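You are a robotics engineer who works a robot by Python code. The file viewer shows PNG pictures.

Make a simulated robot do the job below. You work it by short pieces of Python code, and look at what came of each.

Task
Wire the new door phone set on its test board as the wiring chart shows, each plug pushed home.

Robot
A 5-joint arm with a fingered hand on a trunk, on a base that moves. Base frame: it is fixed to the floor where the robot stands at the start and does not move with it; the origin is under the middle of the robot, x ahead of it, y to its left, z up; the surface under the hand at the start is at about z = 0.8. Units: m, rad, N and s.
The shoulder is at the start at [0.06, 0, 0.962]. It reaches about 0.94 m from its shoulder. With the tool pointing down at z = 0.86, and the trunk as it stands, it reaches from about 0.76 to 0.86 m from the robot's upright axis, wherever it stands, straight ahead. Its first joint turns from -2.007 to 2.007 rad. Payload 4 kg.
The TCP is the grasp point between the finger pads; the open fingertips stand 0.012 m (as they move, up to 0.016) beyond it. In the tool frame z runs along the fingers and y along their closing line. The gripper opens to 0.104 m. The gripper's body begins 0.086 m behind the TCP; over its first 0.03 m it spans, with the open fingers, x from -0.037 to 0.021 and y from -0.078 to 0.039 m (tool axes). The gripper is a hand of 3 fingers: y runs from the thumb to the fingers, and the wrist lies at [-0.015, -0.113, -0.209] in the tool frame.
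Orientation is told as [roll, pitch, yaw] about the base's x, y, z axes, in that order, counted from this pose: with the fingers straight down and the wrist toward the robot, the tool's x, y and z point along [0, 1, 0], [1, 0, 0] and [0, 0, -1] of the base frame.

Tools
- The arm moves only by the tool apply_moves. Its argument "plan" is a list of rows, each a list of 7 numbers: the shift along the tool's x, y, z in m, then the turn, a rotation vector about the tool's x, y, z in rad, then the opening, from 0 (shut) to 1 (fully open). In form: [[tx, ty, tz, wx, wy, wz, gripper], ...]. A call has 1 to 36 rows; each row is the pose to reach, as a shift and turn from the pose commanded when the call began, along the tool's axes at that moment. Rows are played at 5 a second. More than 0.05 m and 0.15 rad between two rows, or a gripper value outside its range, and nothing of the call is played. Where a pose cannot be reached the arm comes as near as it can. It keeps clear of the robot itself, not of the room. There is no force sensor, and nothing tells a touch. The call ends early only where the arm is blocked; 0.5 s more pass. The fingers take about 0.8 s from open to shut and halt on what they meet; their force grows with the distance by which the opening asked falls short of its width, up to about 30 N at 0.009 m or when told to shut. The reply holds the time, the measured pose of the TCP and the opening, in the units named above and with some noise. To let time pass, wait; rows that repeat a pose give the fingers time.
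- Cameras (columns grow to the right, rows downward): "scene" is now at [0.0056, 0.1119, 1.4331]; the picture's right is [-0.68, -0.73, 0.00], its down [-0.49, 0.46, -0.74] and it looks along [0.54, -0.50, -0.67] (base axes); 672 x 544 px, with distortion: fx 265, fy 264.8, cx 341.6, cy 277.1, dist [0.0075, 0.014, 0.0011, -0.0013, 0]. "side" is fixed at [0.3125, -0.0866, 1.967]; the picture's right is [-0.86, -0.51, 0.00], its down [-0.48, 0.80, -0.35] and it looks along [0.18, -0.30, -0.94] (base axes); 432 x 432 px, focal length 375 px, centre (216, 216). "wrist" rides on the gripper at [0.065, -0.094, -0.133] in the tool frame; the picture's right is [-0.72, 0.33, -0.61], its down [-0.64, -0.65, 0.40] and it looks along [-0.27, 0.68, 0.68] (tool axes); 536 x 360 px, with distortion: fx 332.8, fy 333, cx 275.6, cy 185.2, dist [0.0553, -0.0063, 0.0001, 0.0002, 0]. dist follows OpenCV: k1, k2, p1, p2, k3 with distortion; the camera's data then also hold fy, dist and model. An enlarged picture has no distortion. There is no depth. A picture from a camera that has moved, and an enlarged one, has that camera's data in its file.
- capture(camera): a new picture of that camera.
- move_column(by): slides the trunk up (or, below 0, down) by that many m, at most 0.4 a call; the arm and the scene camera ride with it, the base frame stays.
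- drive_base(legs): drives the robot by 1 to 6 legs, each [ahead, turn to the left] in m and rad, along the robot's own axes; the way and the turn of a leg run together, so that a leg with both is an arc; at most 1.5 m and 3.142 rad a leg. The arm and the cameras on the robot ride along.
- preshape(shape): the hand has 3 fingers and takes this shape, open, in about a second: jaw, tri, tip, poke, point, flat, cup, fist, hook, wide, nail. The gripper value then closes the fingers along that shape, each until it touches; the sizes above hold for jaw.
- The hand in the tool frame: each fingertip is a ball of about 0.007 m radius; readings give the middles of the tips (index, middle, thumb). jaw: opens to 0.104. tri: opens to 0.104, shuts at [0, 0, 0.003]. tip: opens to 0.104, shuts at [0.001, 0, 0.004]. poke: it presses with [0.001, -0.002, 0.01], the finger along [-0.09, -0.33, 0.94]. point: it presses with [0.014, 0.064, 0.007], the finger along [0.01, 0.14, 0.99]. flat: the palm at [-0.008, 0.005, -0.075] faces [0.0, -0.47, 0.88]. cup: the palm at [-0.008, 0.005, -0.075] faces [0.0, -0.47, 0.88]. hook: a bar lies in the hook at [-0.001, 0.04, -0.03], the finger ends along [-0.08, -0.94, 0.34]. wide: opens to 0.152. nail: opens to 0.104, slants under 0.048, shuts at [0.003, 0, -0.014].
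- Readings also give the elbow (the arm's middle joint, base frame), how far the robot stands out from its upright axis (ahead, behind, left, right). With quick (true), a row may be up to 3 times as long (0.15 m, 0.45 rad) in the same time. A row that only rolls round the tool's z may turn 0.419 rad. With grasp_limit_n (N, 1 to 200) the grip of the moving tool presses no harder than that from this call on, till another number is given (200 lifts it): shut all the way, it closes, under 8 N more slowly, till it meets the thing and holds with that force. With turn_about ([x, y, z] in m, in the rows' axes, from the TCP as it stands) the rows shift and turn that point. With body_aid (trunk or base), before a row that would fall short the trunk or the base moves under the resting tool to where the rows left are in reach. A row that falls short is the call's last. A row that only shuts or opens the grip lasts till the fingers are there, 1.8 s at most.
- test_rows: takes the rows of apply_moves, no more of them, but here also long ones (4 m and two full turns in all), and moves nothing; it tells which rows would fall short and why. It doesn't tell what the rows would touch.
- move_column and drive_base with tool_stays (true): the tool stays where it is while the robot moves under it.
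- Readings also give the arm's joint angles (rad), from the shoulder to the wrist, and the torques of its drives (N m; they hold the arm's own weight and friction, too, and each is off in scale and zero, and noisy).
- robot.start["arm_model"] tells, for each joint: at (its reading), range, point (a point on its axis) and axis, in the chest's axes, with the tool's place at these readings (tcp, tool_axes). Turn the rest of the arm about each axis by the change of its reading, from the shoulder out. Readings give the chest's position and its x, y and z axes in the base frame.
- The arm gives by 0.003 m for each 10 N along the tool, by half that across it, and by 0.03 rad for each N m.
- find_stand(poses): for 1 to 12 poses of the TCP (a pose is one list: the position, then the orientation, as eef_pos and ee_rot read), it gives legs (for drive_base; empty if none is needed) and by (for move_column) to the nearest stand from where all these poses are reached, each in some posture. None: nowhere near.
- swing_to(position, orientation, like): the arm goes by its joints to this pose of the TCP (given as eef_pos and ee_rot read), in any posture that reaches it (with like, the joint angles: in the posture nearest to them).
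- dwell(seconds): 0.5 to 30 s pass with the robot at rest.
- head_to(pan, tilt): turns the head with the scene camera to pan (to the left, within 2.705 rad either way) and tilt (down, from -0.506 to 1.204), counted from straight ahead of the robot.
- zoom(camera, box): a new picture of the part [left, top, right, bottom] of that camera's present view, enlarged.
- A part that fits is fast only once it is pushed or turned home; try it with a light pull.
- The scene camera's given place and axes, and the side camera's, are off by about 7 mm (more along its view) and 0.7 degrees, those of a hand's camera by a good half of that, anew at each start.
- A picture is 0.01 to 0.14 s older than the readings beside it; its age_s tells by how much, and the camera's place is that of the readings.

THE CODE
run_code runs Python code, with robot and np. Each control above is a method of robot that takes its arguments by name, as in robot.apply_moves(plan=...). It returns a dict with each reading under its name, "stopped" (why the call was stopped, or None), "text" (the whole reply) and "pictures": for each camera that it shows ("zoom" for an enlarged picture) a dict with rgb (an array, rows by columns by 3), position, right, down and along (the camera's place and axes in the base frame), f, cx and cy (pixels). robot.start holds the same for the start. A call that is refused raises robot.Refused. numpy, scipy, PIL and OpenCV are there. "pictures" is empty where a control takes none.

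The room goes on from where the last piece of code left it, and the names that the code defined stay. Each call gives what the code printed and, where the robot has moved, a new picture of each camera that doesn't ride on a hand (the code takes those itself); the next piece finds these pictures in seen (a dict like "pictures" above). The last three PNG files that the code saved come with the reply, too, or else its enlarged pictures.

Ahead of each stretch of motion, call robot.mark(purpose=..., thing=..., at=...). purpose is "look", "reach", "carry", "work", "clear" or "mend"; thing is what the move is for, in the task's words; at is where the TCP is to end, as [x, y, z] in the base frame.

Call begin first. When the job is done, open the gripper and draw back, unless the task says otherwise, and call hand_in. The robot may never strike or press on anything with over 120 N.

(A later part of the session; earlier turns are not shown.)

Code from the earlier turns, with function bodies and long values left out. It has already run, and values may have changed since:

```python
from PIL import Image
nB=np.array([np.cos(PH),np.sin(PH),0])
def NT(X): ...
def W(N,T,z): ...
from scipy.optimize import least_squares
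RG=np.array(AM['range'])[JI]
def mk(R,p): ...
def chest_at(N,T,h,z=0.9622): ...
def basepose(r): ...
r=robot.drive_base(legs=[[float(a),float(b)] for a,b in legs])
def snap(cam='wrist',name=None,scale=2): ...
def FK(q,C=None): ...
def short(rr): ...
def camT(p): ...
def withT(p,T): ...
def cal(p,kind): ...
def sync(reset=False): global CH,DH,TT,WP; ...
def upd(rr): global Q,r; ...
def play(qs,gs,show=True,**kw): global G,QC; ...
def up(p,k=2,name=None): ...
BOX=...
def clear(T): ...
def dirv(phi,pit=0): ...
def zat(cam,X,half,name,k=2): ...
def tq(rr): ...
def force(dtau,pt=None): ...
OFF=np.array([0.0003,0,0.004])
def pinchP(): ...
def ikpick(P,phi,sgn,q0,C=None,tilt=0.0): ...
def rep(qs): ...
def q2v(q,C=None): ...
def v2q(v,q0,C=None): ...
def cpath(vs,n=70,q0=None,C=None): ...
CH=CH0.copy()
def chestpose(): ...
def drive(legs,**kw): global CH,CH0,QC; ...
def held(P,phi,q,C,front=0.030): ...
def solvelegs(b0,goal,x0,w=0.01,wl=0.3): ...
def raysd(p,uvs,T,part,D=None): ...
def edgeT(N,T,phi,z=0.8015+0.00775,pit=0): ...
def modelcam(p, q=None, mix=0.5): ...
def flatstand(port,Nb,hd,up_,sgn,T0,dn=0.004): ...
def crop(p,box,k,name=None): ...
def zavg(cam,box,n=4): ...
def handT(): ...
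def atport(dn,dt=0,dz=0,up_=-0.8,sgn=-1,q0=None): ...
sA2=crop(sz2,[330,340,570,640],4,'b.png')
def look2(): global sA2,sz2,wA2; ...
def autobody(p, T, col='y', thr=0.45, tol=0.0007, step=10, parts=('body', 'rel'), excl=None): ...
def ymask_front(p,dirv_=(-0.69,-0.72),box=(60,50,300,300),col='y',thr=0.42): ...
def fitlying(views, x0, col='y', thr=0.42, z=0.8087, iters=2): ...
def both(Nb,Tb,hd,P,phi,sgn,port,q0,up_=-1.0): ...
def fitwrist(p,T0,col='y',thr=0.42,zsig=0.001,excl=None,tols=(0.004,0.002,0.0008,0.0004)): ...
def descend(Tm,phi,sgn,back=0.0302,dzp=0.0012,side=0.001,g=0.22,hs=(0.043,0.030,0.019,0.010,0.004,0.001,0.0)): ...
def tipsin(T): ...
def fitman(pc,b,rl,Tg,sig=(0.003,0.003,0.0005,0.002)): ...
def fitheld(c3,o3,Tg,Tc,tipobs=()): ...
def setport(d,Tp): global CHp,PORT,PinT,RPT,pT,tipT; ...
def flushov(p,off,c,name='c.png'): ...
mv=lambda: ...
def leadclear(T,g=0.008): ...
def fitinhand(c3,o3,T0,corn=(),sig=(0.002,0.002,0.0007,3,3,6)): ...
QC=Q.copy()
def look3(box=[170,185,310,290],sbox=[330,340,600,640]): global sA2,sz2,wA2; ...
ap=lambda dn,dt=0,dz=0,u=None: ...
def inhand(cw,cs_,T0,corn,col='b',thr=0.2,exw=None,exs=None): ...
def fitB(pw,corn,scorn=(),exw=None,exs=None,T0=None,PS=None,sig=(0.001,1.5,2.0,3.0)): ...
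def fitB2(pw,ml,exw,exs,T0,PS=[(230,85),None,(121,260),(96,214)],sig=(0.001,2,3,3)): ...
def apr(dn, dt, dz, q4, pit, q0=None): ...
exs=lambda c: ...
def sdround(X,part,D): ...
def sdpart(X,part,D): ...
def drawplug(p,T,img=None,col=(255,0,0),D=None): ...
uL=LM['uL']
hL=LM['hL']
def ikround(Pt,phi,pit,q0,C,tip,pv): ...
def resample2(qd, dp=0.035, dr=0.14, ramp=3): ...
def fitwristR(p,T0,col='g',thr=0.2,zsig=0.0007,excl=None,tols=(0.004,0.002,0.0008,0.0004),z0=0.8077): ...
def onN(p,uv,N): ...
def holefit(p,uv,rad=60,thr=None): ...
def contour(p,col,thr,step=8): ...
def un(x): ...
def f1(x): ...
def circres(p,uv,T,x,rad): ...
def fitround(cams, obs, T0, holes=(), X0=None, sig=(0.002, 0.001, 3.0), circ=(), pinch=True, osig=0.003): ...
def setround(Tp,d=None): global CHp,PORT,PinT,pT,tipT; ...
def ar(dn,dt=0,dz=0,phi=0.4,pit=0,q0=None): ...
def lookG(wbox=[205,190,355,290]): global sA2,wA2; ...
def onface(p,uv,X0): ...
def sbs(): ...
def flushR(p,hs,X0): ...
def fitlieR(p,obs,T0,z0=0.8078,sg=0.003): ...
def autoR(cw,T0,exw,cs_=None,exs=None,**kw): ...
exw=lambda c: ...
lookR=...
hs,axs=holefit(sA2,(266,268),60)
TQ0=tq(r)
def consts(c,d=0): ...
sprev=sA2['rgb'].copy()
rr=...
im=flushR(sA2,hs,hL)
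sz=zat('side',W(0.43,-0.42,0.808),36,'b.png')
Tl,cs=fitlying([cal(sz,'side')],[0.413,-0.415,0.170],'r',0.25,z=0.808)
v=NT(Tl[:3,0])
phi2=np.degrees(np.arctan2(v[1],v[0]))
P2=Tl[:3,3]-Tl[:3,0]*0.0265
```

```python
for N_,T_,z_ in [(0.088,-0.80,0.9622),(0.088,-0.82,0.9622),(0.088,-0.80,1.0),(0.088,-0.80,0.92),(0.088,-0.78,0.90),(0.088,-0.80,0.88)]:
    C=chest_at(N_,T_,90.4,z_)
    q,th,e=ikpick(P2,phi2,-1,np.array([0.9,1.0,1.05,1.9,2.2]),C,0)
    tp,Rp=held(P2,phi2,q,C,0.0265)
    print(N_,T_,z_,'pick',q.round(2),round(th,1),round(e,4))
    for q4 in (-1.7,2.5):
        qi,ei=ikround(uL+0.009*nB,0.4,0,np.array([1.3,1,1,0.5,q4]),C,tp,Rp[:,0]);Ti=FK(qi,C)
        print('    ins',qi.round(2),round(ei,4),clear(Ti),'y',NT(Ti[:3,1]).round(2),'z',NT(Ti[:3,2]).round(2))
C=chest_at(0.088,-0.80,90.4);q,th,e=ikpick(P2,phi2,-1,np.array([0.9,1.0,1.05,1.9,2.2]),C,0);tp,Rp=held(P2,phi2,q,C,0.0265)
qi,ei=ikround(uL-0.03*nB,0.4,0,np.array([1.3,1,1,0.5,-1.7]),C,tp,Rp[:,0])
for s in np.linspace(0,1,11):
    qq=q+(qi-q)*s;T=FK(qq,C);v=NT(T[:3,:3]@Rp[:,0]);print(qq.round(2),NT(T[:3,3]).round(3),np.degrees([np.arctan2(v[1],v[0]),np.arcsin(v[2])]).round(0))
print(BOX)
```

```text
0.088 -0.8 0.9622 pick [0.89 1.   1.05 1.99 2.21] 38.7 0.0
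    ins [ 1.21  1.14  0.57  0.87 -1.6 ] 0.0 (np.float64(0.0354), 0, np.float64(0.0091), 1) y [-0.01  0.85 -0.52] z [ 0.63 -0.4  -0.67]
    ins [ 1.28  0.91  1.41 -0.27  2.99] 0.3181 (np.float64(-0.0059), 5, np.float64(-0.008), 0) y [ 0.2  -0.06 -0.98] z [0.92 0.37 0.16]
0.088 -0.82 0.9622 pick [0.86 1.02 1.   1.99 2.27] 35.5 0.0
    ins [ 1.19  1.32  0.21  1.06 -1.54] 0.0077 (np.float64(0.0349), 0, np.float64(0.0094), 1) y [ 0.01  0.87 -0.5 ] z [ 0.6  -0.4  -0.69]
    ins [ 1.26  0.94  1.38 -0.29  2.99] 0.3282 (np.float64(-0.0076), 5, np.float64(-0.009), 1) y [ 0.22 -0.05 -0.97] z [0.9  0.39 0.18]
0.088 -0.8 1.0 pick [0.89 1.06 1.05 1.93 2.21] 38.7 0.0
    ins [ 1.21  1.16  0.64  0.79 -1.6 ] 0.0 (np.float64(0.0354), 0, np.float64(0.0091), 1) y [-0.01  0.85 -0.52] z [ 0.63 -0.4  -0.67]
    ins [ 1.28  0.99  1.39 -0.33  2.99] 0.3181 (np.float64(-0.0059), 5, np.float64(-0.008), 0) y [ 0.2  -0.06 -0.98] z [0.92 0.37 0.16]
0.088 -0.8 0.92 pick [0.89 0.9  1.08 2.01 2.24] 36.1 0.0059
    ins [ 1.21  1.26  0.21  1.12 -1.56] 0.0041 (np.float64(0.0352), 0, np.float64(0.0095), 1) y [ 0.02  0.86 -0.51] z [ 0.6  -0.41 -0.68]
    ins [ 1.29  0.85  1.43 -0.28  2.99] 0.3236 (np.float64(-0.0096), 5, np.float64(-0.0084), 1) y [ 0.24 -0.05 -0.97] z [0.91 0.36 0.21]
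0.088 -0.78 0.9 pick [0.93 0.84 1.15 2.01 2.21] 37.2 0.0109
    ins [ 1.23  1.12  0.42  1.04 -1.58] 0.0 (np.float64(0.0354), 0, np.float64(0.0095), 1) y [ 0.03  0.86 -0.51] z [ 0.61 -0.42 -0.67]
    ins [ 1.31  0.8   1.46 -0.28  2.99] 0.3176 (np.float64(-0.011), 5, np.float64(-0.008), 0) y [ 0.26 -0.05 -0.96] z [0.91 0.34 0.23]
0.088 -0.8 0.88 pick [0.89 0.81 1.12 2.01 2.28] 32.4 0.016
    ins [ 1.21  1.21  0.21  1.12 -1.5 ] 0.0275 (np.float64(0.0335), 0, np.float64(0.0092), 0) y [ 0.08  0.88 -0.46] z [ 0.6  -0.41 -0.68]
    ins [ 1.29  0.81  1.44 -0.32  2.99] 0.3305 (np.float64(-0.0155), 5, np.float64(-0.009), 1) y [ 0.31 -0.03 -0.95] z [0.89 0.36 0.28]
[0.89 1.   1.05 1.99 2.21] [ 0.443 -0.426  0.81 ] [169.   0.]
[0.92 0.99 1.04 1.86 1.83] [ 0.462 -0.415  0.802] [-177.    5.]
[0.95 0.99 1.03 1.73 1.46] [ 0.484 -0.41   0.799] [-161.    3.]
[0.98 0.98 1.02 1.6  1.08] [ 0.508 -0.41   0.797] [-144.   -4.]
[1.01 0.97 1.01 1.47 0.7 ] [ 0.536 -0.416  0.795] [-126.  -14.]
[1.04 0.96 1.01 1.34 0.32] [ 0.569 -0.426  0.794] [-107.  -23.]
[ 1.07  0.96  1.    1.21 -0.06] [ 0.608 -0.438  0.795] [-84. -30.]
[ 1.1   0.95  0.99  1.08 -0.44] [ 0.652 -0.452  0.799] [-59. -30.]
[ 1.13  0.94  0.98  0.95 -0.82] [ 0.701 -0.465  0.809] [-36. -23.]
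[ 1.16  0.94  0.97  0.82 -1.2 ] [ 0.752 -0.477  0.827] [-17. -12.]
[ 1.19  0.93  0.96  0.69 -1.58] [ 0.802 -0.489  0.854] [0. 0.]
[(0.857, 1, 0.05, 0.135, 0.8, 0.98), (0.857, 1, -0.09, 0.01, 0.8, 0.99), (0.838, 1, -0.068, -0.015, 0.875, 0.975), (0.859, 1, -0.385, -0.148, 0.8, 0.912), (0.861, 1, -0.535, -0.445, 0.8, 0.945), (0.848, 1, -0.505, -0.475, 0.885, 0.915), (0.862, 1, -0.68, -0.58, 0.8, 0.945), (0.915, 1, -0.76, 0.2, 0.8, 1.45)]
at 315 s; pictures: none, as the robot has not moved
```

```python
for N_,T_,z_ in [(0.088,-0.79,1.012),(0.088,-0.80,1.012),(0.088,-0.78,1.012),(0.088,-0.79,1.04)]:
    C=chest_at(N_,T_,90.4,z_)
    q,th,e=ikpick(P2,phi2,-1,np.array([0.9,1.0,1.05,1.9,2.2]),C,0)
    tp,Rp=held(P2,phi2,q,C,0.0265)
    print(N_,T_,z_,'pick',q.round(2),round(th,1),round(e,4),clear(FK(q,C)))
    for dn in (0.009,0.022):
        qi,ei=ikround(uL+dn*nB,0.4,0,np.array([1.3,1,1,0.5,-1.7]),C,tp,Rp[:,0]);Ti=FK(qi,C)
        print('    ins',qi.round(2),round(ei,4),clear(Ti),'y',NT(Ti[:3,1]).round(2),'z',NT(Ti[:3,2]).round(2))
T=FK(QC);print('now z',NT(T[:3,2]),'y',NT(T[:3,1]),NT(pinchP()),q2v(QC))
Lg,path=solvelegs(basepose(r),np.array([0.089,basepose(r)[1]-0.158,basepose(r)[2]]),[[-0.158,0]])
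wv=up(zavg('wrist',[0,0,536,360],1),2,'a.png')
zat('side',hL-0.07*nB,36,'b.png');
```

```text
0.088 -0.79 1.012 pick [0.91 1.08 1.07 1.92 2.18] 40.6 0.0 (np.float64(-0.0036), 1, np.float64(0.2279), 13)
    ins [ 1.22  1.12  0.76  0.68 -1.64] 0.0 (np.float64(0.0352), 0, np.float64(0.0091), 1) y [-0.01  0.85 -0.53] z [ 0.65 -0.4  -0.64]
    ins [ 1.23  1.2   0.6   0.76 -1.64] 0.0 (np.float64(0.0352), 0, np.float64(-0.0039), 1) y [-0.01  0.85 -0.53] z [ 0.65 -0.4  -0.64]
0.088 -0.8 1.012 pick [0.89 1.08 1.05 1.91 2.21] 38.7 0.0 (np.float64(-0.0035), 1, np.float64(0.232), 14)
    ins [ 1.21  1.17  0.65  0.76 -1.6 ] 0.0 (np.float64(0.0354), 0, np.float64(0.0091), 1) y [-0.01  0.85 -0.52] z [ 0.63 -0.4  -0.67]
    ins [ 1.22  1.28  0.43  0.87 -1.61] 0.0 (np.float64(0.0353), 0, np.float64(-0.0039), 1) y [-0.01  0.85 -0.53] z [ 0.63 -0.41 -0.66]
0.088 -0.78 1.012 pick [0.93 1.08 1.08 1.93 2.15] 42.6 0.0 (np.float64(-0.0036), 1, np.float64(0.2212), 13)
    ins [ 1.23  1.07  0.85  0.61 -1.67] 0.0 (np.float64(0.0351), 0, np.float64(0.0091), 1) y [-0.01  0.84 -0.54] z [ 0.68 -0.39 -0.62]
    ins [ 1.24  1.14  0.72  0.67 -1.68] 0.0 (np.float64(0.0351), 0, np.float64(-0.0039), 1) y [-0.01  0.84 -0.54] z [ 0.68 -0.39 -0.62]
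0.088 -0.79 1.04 pick [0.91 1.13 1.05 1.88 2.18] 40.6 0.0 (np.float64(-0.0036), 1, np.float64(0.2279), 13)
    ins [ 1.22  1.15  0.77  0.64 -1.64] 0.0 (np.float64(0.0352), 0, np.float64(0.0091), 1) y [-0.01  0.85 -0.53] z [ 0.65 -0.4  -0.64]
    ins [ 1.23  1.23  0.62  0.71 -1.64] 0.0 (np.float64(0.0352), 0, np.float64(-0.0039), 1) y [-0.01  0.85 -0.53] z [ 0.65 -0.4  -0.64]
now z [ 0.7906  0.5509 -0.2674] y [-0.0095 -0.4256 -0.9049] [ 0.8247 -0.3525  0.8537] [ 0.7449 -0.4995  0.8537  2.4309  2.6091]
legs [[-0.158, -0.002]] end [ 0.092 -0.795  1.574] N range 0.091 0.092 legclear 0.023 head [90.2 90.3]
at 315 s; pictures: a.png, b.png
```

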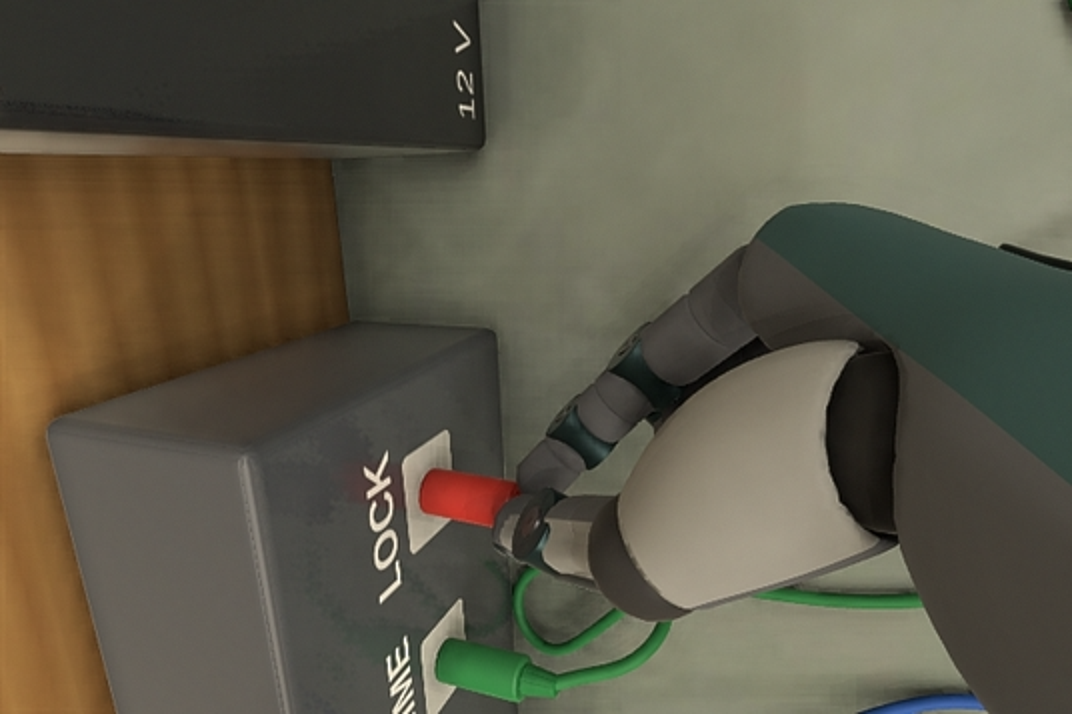

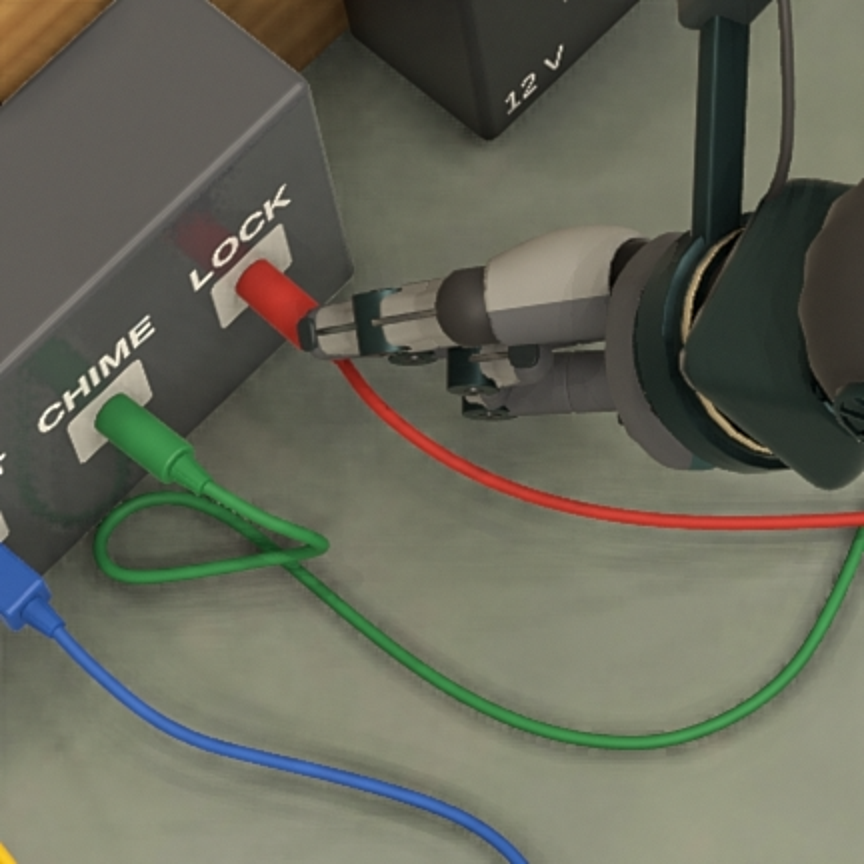

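```python
Cn=chest_at(0.085,-0.783,87.5,1.0122)
qp,th,e=ikpick(P2,phi2,-1,np.array([0.9,1.0,1.05,1.9,2.2]),Cn,0);print(qp,th,e)
vp=q2v(qp,Cn)
qpre=v2q(np.r_[vp[:3]+[0,0,0.10],vp[3]-0.12,vp[4]],qp-np.array([0,0.1,0,0,0]),Cn);print(qpre)
T=FK(QC);v0=q2v(QC);zt=T[:3,2]
v1=v0.copy();v1[:3]-=0.018*zt
v2=v0.copy();v2[:3]+=-0.045*zt+np.array([0,0,0.008])
v3=v0.copy();v3[:3]+=-0.10*zt+np.array([0,0,0.05]);v3[3]+=0.15
ve=q2v(qpre)
v4=0.5*(v3+ve);v4[2]=0.92;v4[:3]+=W(0.0,-0.02,0)-W(0,0,0)
qd=cpath([v1,v2,v3,v4,ve],90);qs=resample2(qd,0.04,0.14);rep(qs);print(np.array(qs)[::3].round(2));print([round(clear(FK(q))[0],3) for q in qs])
```

```text
[0.876  1.0777 1.0758 1.9226 2.1613] 41.9280752785314 4.2446879344737454e-10
[0.876  0.8293 1.1853 1.9415 2.1613]
17 rows; min table 0.0259 min board 0.0357
[[0.811, -0.362, 0.858], [0.749, -0.407, 0.929], [0.658, -0.391, 0.93], [0.58, -0.354, 0.923], [0.501, -0.312, 0.9], [0.435, -0.267, 0.865], [0.426, -0.261, 0.86]]
[[1.3  0.76 1.42 0.25 2.61]
 [1.34 0.49 1.59 0.47 2.61]
 [1.28 0.43 1.54 0.97 2.51]
 [1.18 0.49 1.42 1.38 2.38]
 [1.05 0.62 1.32 1.69 2.27]
 [0.9  0.8  1.21 1.91 2.17]]
[np.float64(0.026), np.float64(0.038), np.float64(0.067), np.float64(0.102), np.float64(0.111), np.float64(0.11), np.float64(0.109), np.float64(0.108), np.float64(0.106), np.float64(0.104), np.float64(0.099), np.float64(0.092), np.float64(0.083), np.float64(0.072), np.float64(0.059), np.float64(0.05), np.float64(0.045)]
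at 315 s; pictures: none, as the robot has not moved
```

```python
robot.mark(purpose='clear',thing='let go of red plug in hub LOCK port',at=list(map(float,v3[:3])))
qA=[QC.copy(),QC.copy()]+[v2q(np.r_[v0[:3]-s*zt,v0[3:]],QC) for s in (0.003,0.010,0.022)]
qd=cpath([v2,v3,v4,ve],90,qA[-1]);qs=resample2(qd,0.04,0.14,2)
rr=play(qA+qs,[0.08,0.16]+[0.2]*3+[0.22]*len(qs))
zat('side',hL-0.07*nB,36,'a.png');
```

```text
t 320.0 stopped None NT [ 0.4278 -0.2623  0.8593] w 0.0214 tips [[0.0001, 0.0192, 0.0035], [-0.0086, -0.0031, -0.0469], [-0.0004, -0.0206, 0.0036]] q [0.876 0.829 1.19  1.941 2.159] tq [ -0.03 -18.    -4.87   0.63  -0.2 ] chest z 0.9616 
 q err [-0.     -0.0003  0.0047 -0.0005 -0.0023]
at 320 s; pictures: scene, side, a.png
```

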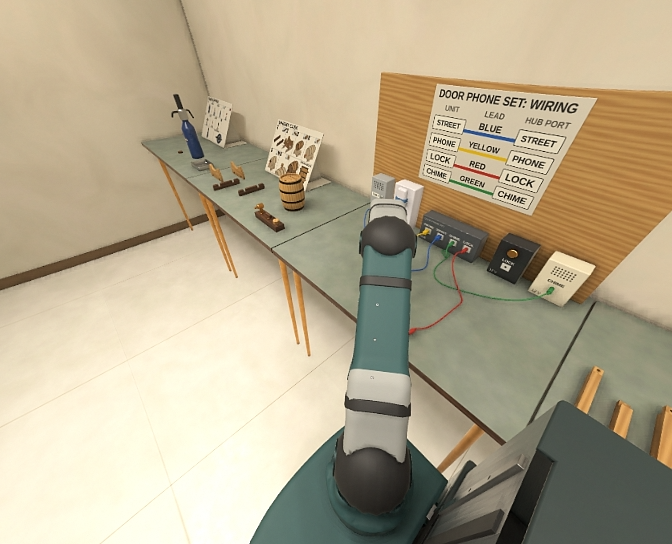

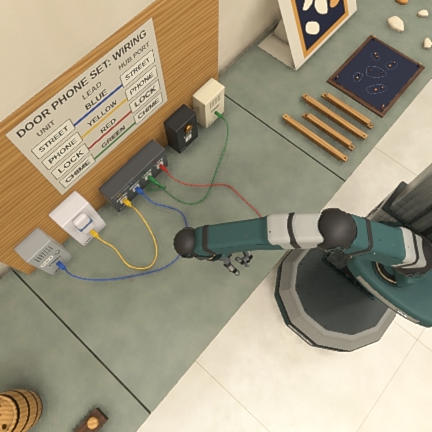

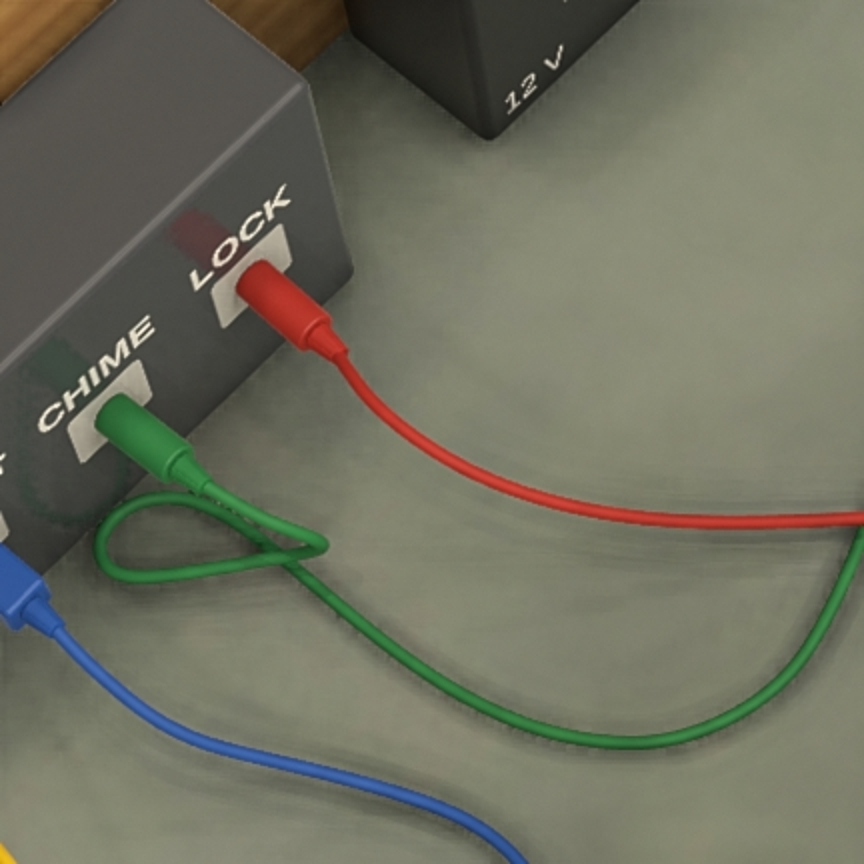

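```python
Pp=uL.copy()
sL0=crop(zat('side',Pp-0.016*nB,36,None),[330,330,600,600],4,'b.png')
robot.mark(purpose='reach',thing='free plug of the red lead',at=list(map(float,P2)))
rr=robot.move_column(by=0.05);upd(rr);print(short(rr))
drive([[-0.148,-0.05]])
print(chestpose(),CH)
sz=zat('side',W(0.43,-0.42,0.808),36,'c.png')
wv=up(zavg('wrist',[0,0,536,360],1),2,'a.png')
```

```text
t 321.2 stopped None NT [ 0.4267 -0.2631  0.9085] w 0.0214 tips [[0.0001, 0.0192, 0.0035], [-0.0086, -0.0031, -0.0469], [-0.0004, -0.0206, 0.0036]] q [0.878 0.831 1.19  1.939 2.159] tq [ -0.58 -18.33  -5.3    0.79  -0.21] chest z 1.0109
t 322.7 stopped None NT [ 0.4429 -0.4286  0.9092] w 0.0214 tips [[0.0001, 0.0192, 0.0035], [-0.0086, -0.0031, -0.0469], [-0.0004, -0.0206, 0.0036]] q [0.878 0.827 1.192 1.939 2.159] tq [ -0.56 -17.1   -5.38   0.85  -0.13] chest z 1.0121 base [ 0.0855 -0.7813] 87.2 q-QC [ 0.002  -0.0023  0.0067 -0.0025 -0.0023]
([[-0.0027, 0.0005, -0.0007], [-0.0024, -0.0005, -0.0009]], array([-0.0001,  0.0028, -0.0019]))
[ 0.0867 -0.7841  1.5258] [[ 0.2297 -0.9733  0.0002 -0.0629]
 [ 0.9733  0.2297  0.0003 -0.7866]
 [-0.0003  0.0001  1.      1.0113]
 [ 0.      0.      0.      1.    ]]
at 323 s; pictures: scene, side, b.png, c.png, a.png
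```

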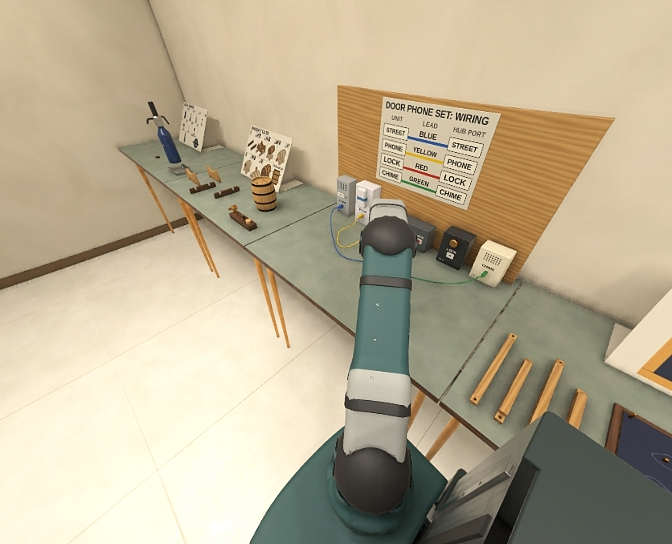

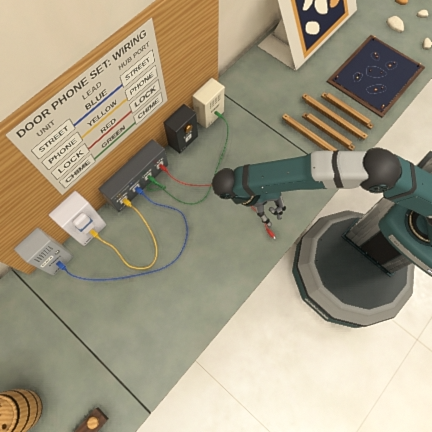

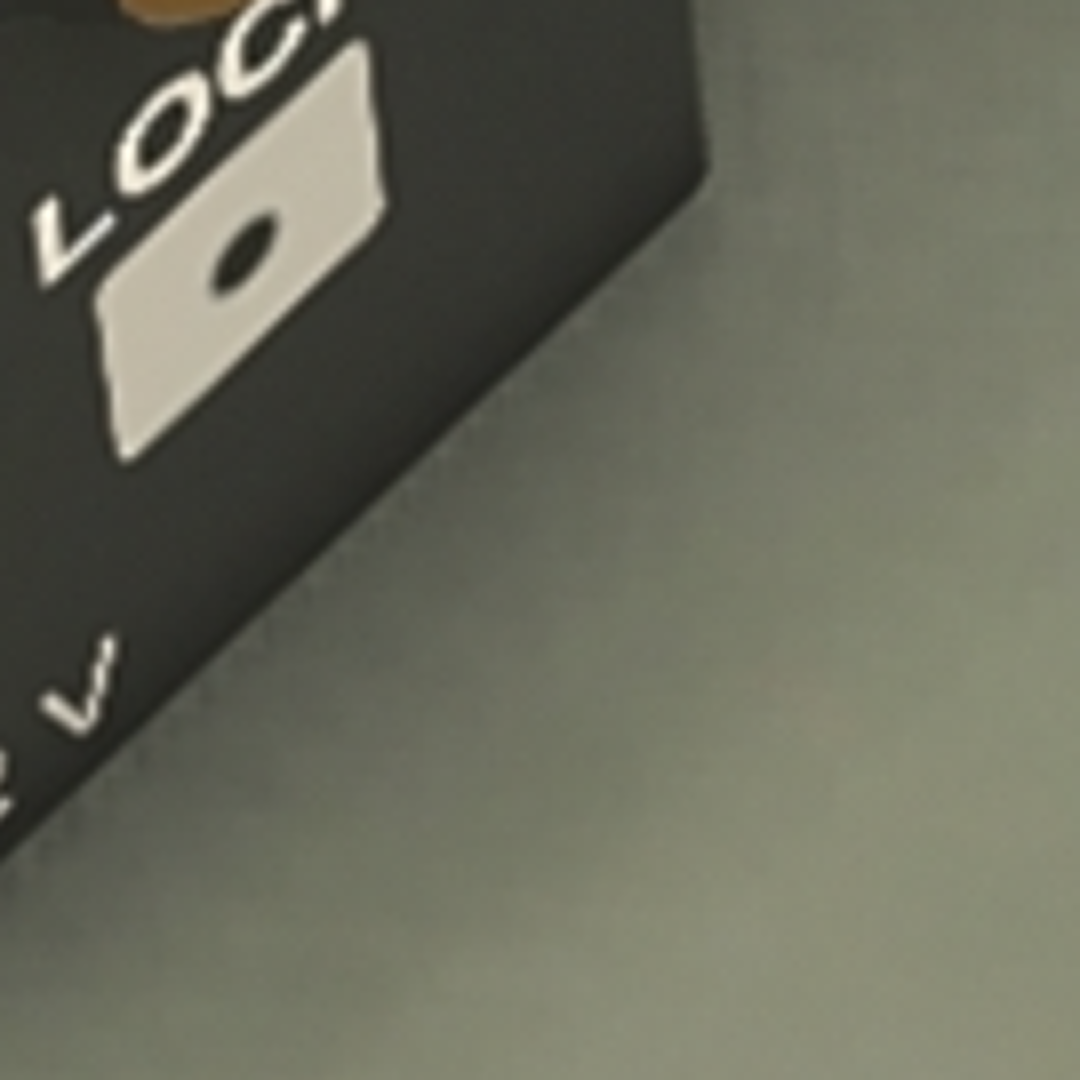

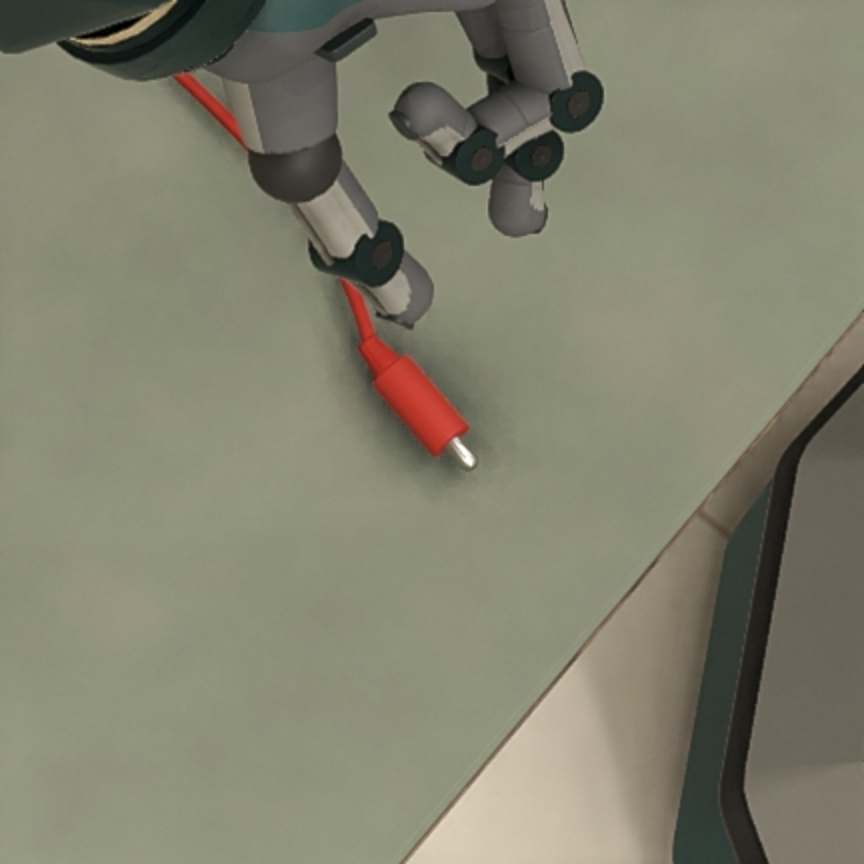

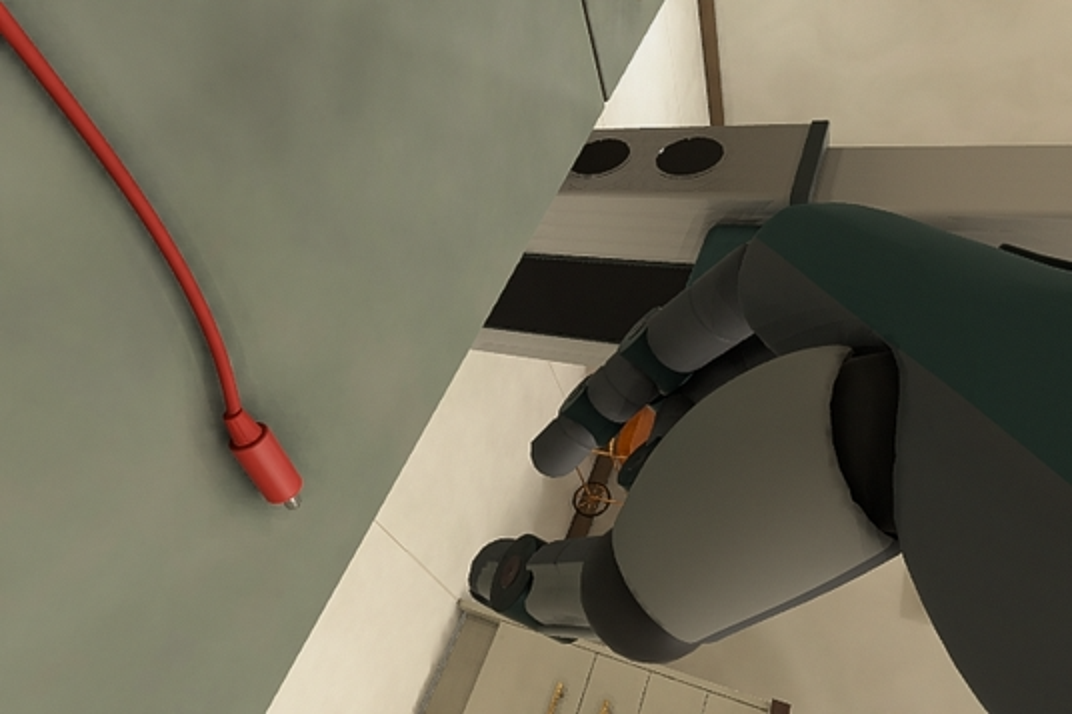

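```python
hsL,sz_=holefit(sL0,(245,256),70);print(hsL,sz_)
wz=up(zavg('wrist',[80,190,188,262]),2,'a.png');WP=snap()
Tw,cs=fitlying([cal(wz,'wrist')],[0.4148,-0.4202,0.169],'r',0.25,z=0.808)
Image.fromarray(drawplug(cs[0],Tw)).save('b.png')
```

```text
[244.3813 254.7189] (31.4757137298584, 87.52748107910156)
tip [ 0.4109 -0.418 ] phi 168.9 off [] rms 0.43 [180]
at 323 s; pictures: a.png, b.png
```

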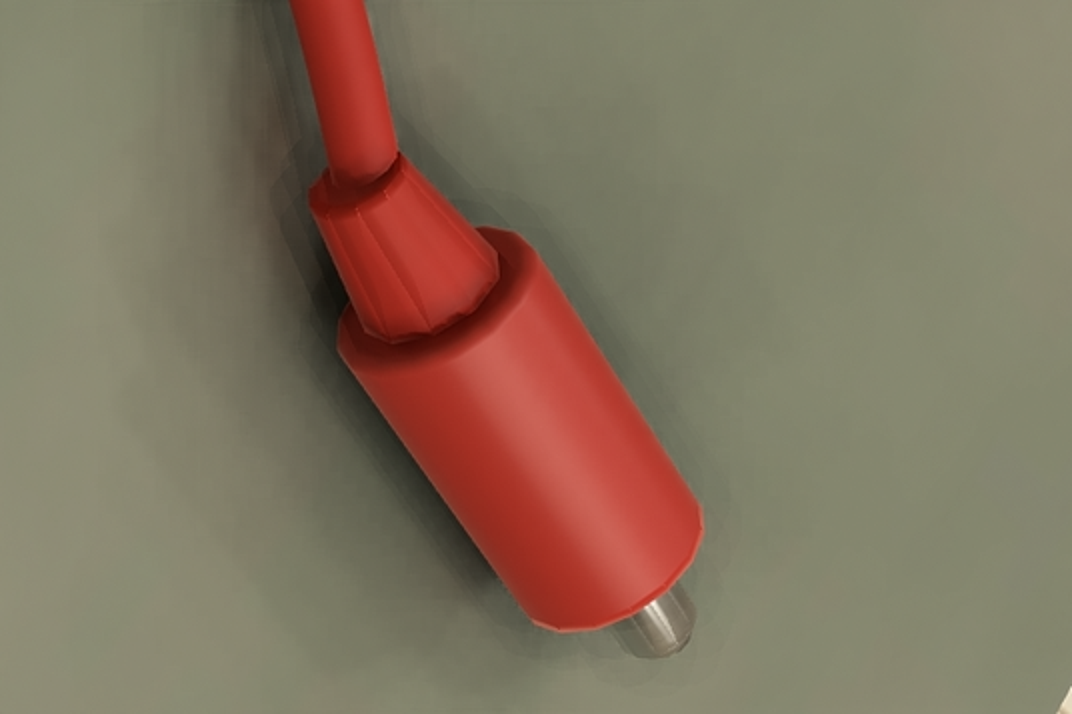

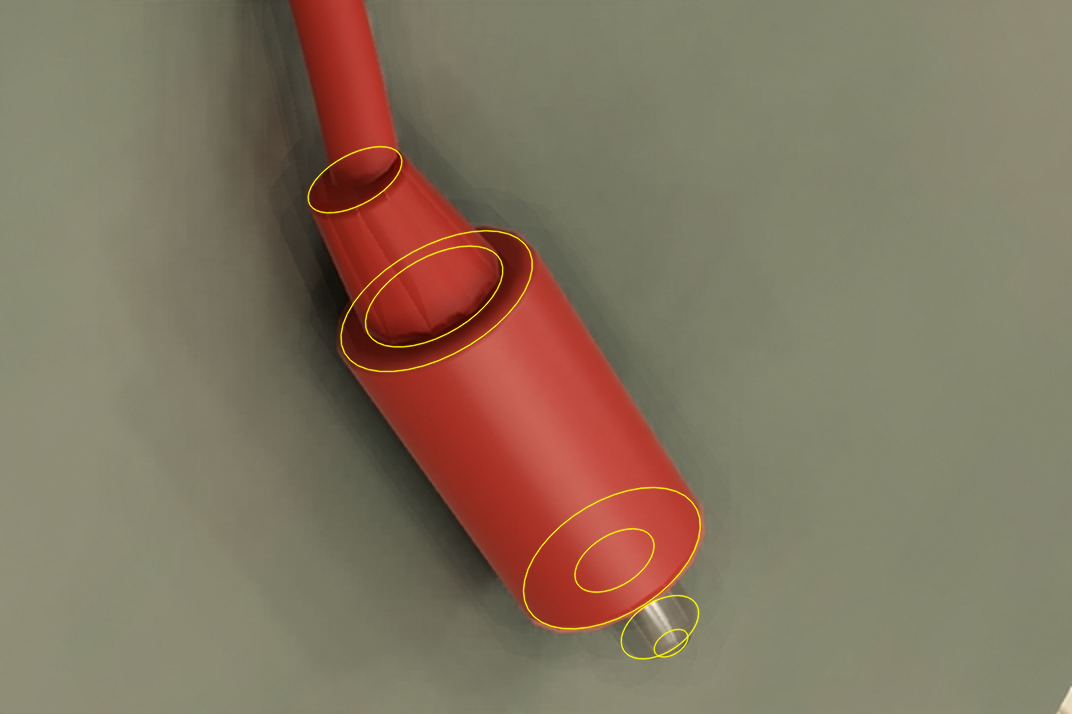

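```python
wz1=wz
phi2=168.9;P2=W(0.4128,-0.419,0.807)-dirv(phi2)*0.0265
qp,th,e=ikpick(P2,phi2,-1,np.array([0.9,1.0,1.05,1.9,2.2]),None,0);print(qp,th,e)
vp=q2v(qp);v1=vp.copy();v1[2]+=0.020;v1[:3]-=dirv(phi2)*0.003
qd=cpath([v1],30);qs=resample2(qd,0.025,0.1,2);rep(qs)
rr=play(qs,0.22);print(sync())
TQ0=tq(rr)
wz=up(zavg('wrist',[160,195,320,302]),2,'a.png')
zat('side',W(0.43,-0.42,0.808),36,'b.png');
```

```text
[0.8671 1.0703 1.0819 1.9151 2.173 ] 41.19724294950659 2.1720403253766563e-11
5 rows; min table 0.0164 min board 0.228
[[0.443, -0.428, 0.899], [0.444, -0.426, 0.84], [0.444, -0.425, 0.83]]
t 324.1 stopped None NT [ 0.4444 -0.4247  0.8298] w 0.0214 tips [[0.0001, 0.0192, 0.0035], [-0.0086, -0.0031, -0.0469], [-0.0004, -0.0206, 0.0036]] q [0.873 1.038 1.086 1.944 2.171] tq [  0.59 -18.87  -4.55   0.8   -0.15] chest z 1.0122 
 q err [ 0.0011 -0.0046  0.0117 -0.0065 -0.002 ]
([[-0.0033, 0.0028, -0.001], [-0.0022, 0.0004, -0.0012]], array([ 0.0001,  0.0015, -0.0015]))
at 324 s; pictures: scene, side, a.png, b.png
```

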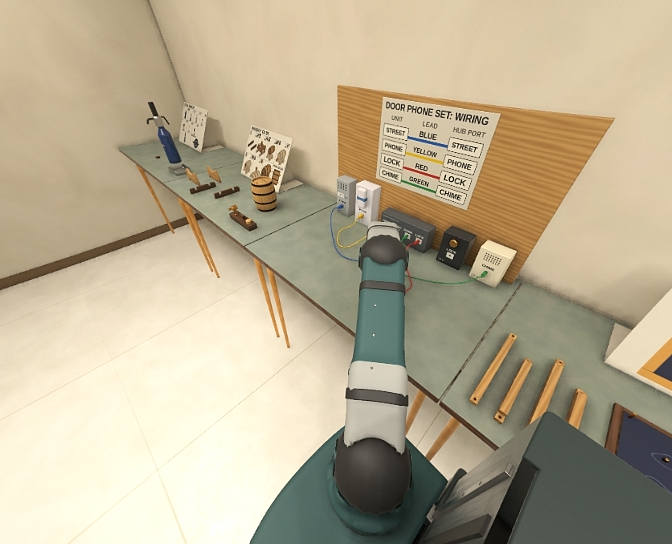

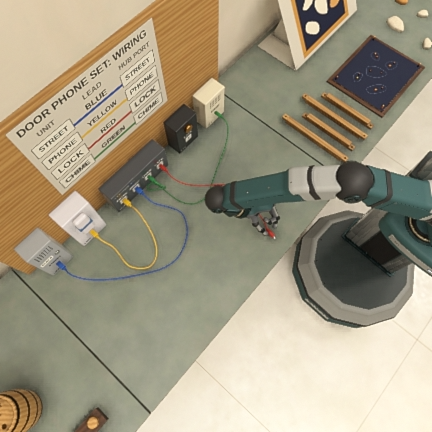

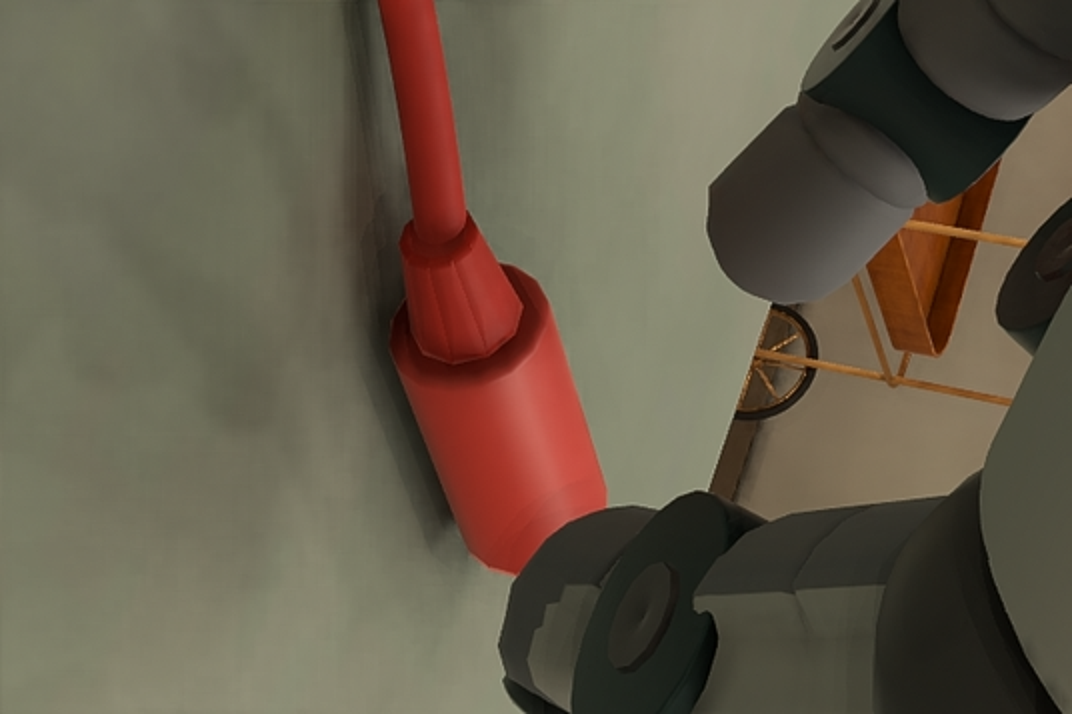

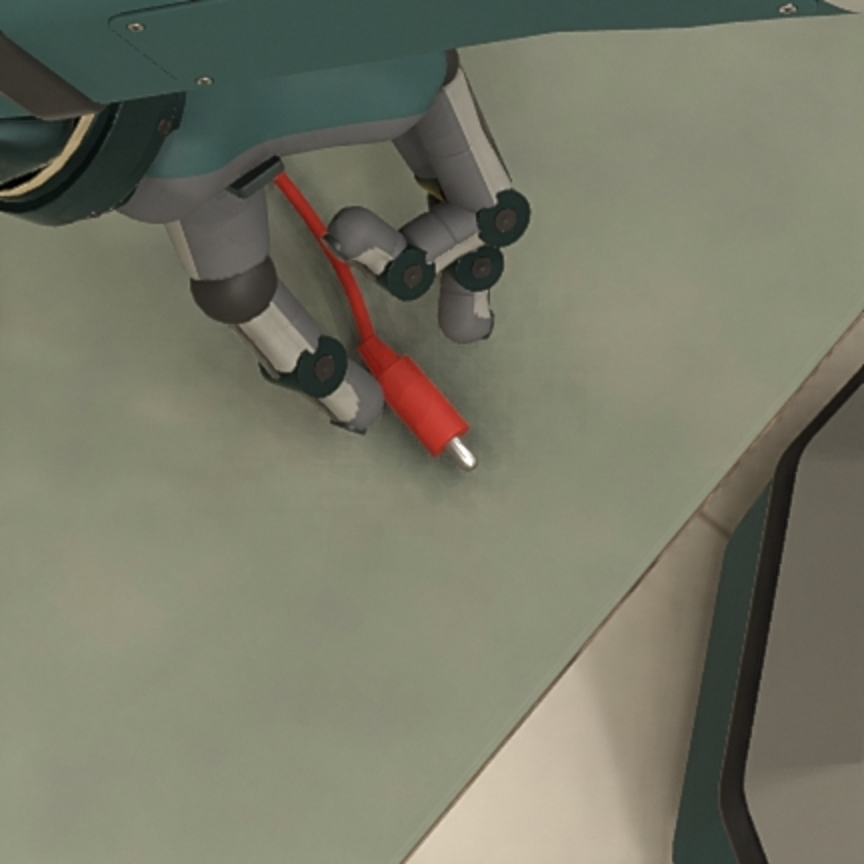

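```python
c1=cal(wz1,'wrist');c2=cal(wz,'wrist')
u1=autobody(c1,Tw,'r',0.25,0.0005,6)
ob2=[('body',[(403,305),(391,325),(390,350),(410,410),(440,485),(470,553),(487,567),(510,573),(505,265),(522,269),(540,287),(556,325),(580,400),(603,478),(606,500)]),('rel',[(400,243),(404,280),(408,315),(470,216),(490,252),(510,285),(411,224)])]
def un(x): return edgeT(x[0],x[1],x[2]*1000,x[3])
def f(x):
    c1s=withT(c1,mk(np.eye(3),x[4:7])@camT(c1))
    return np.concatenate([raysd(c1s,u1[::8],un(x),'all')/2e-4]+[raysd(c2,u,un(x),pt)/1.5e-4 for pt,u in ob2]+[x[4:7]/0.0012])
s=least_squares(f,[0.4128,-0.419,0.169,0.809,0,0,0],x_scale=0.001);print(s.x,np.sqrt(np.mean(s.fun**2)),np.sqrt(np.diag(np.linalg.inv(s.jac.T@s.jac))))
Tm,ph_,Tc_=fitlieR(wz,ob2,un(s.x),z0=s.x[3]);print(ph_,NT(pinchP()),NT((handT()@np.r_[OFF,1])[:3]))
```

```text
[ 0.4109 -0.4152  0.1689  0.8075  0.      0.0027 -0.0009] 0.6896121249761901 [0.0005 0.0002 0.0002 0.0003 0.0007 0.0002 0.0006]
cam [ 0.4109 -0.4152  0.1689  0.8075] model [ 0.4119 -0.4171  0.8076] rms 0.54
tip in plug frame mm (along, up, across) [-30.3  19.7 -20.2]
tip in plug frame mm (along, up, across) [-30.2  20.   19.6]
168.9318461507762 [ 0.4415 -0.4239  0.8268] [ 0.4404 -0.422   0.8268]
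at 324 s; pictures: a.png
```

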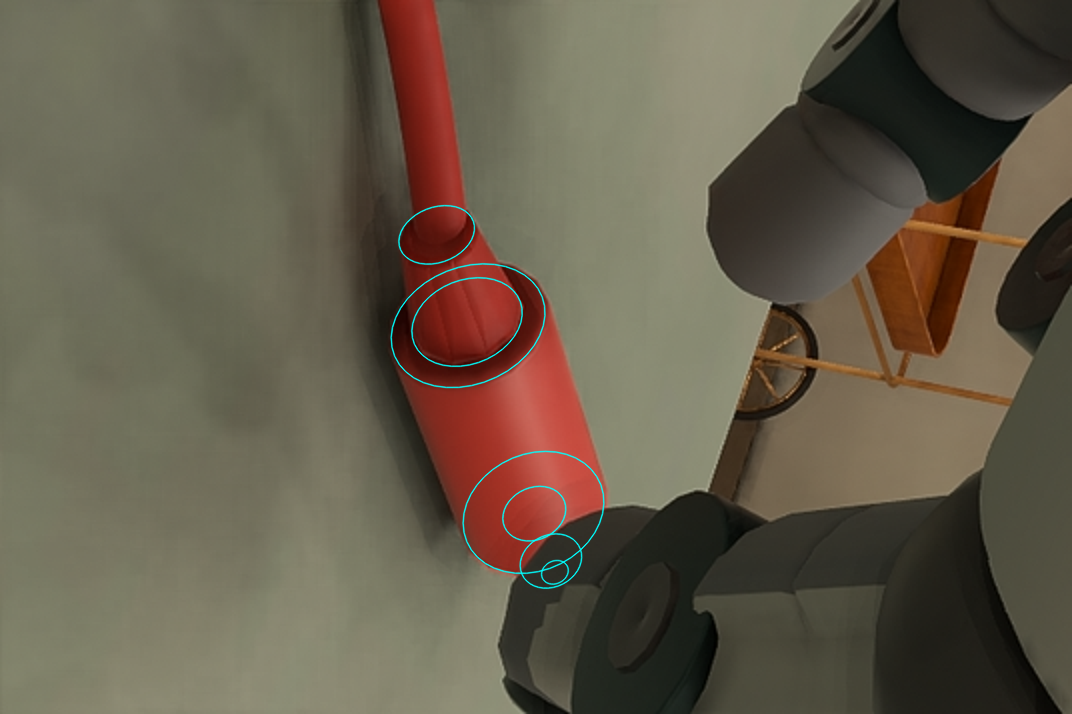

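```python
P2=Tm[:3,3]-dirv(ph_)*0.0268;P2[2]=0.8064
qp,th,e=ikpick(P2,ph_,-1,QC,None,0);print(qp,th,e,NT(P2))
vp=q2v(qp);v0=q2v(QC)
qs=[v2q(v0+(vp-v0)*s,QC) for s in (0.35,0.7,0.9,1.0)]
rr=play(qs,[0.22,0.22,0.21,0.21],grasp_limit_n=8);print(force(tq(rr)-TQ0));WP=snap()
wz=up(zavg('wrist',[160,195,320,302]),2,'a.png')
```

```text
[0.8646 1.0705 1.0817 1.913  2.1761] 41.01019325919624 9.992007221626409e-15 [ 0.4382 -0.4223  0.8064]
t 325.2 stopped None NT [ 0.443  -0.4231  0.8118] w 0.0202 tips [[0.0002, 0.0191, 0.0035], [-0.0086, -0.0031, -0.0469], [-0.0007, -0.0179, 0.0033]] q [0.866 1.07  1.084 1.916 2.175] tq [ -1.68 -16.74  -3.6    0.11  -0.11] chest z 1.0123 
 q err [ 0.0014 -0.0005  0.0023  0.003  -0.0011]
[ 3.4255 -3.4074  4.638 ]
at 325 s; pictures: scene, side, a.png
```

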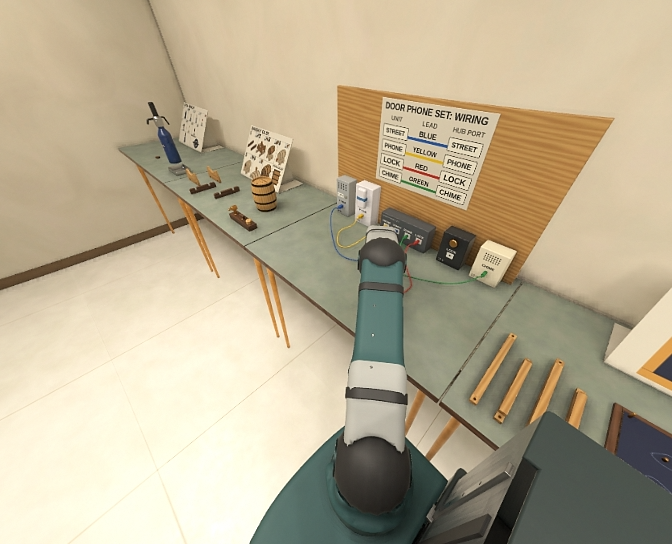

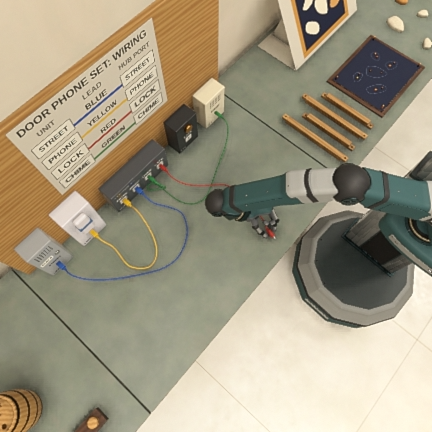

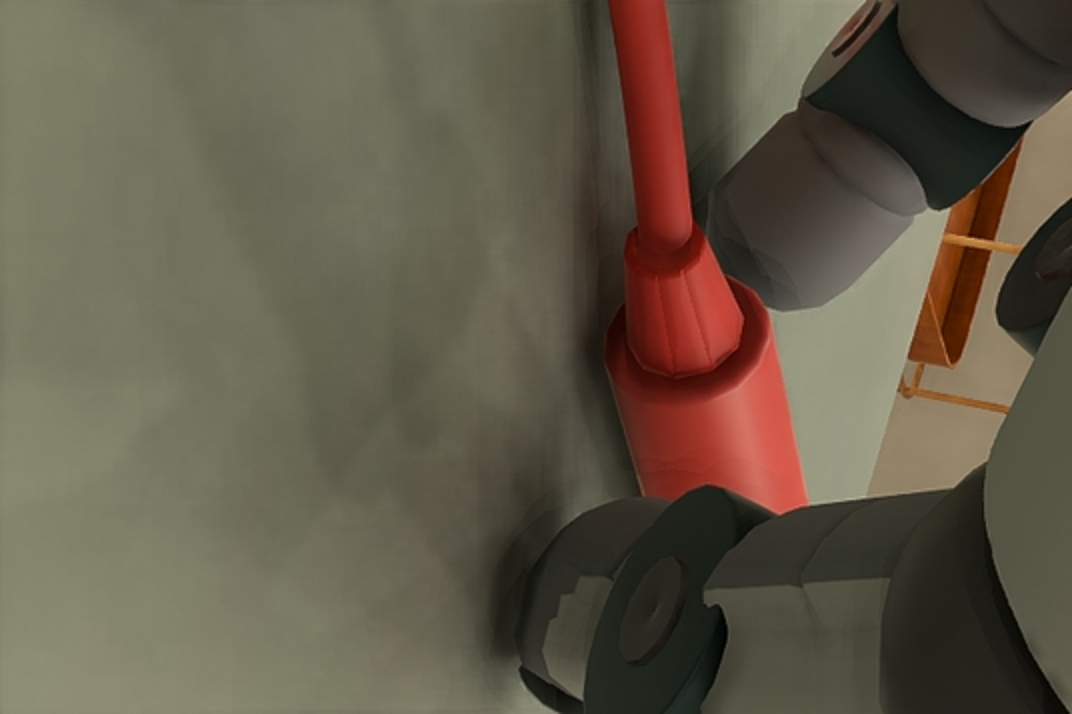

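```python
ob3=[('body',[(622,305),(608,328),(606,358),(620,420),(632,462),(641,492),(735,281),(752,292),(768,315),(780,370),(795,440),(807,500)]),('rel',[(624,255),(626,300),(628,335),(700,229),(715,260),(735,298),(636,230)])]
Tm2,ph2_,Tc2=fitlieR(wz,ob3,Tc_,z0=0.8075,sg=0.005)
```

```text
cam [ 0.411  -0.4148  0.1684  0.8069] model [ 0.41   -0.4172  0.8054] rms 0.5
tip in plug frame mm (along, up, across) [-29.    1.5 -18.4]
tip in plug frame mm (along, up, across) [-28.3   2.1  18.6]
at 325 s; pictures: a.png
```

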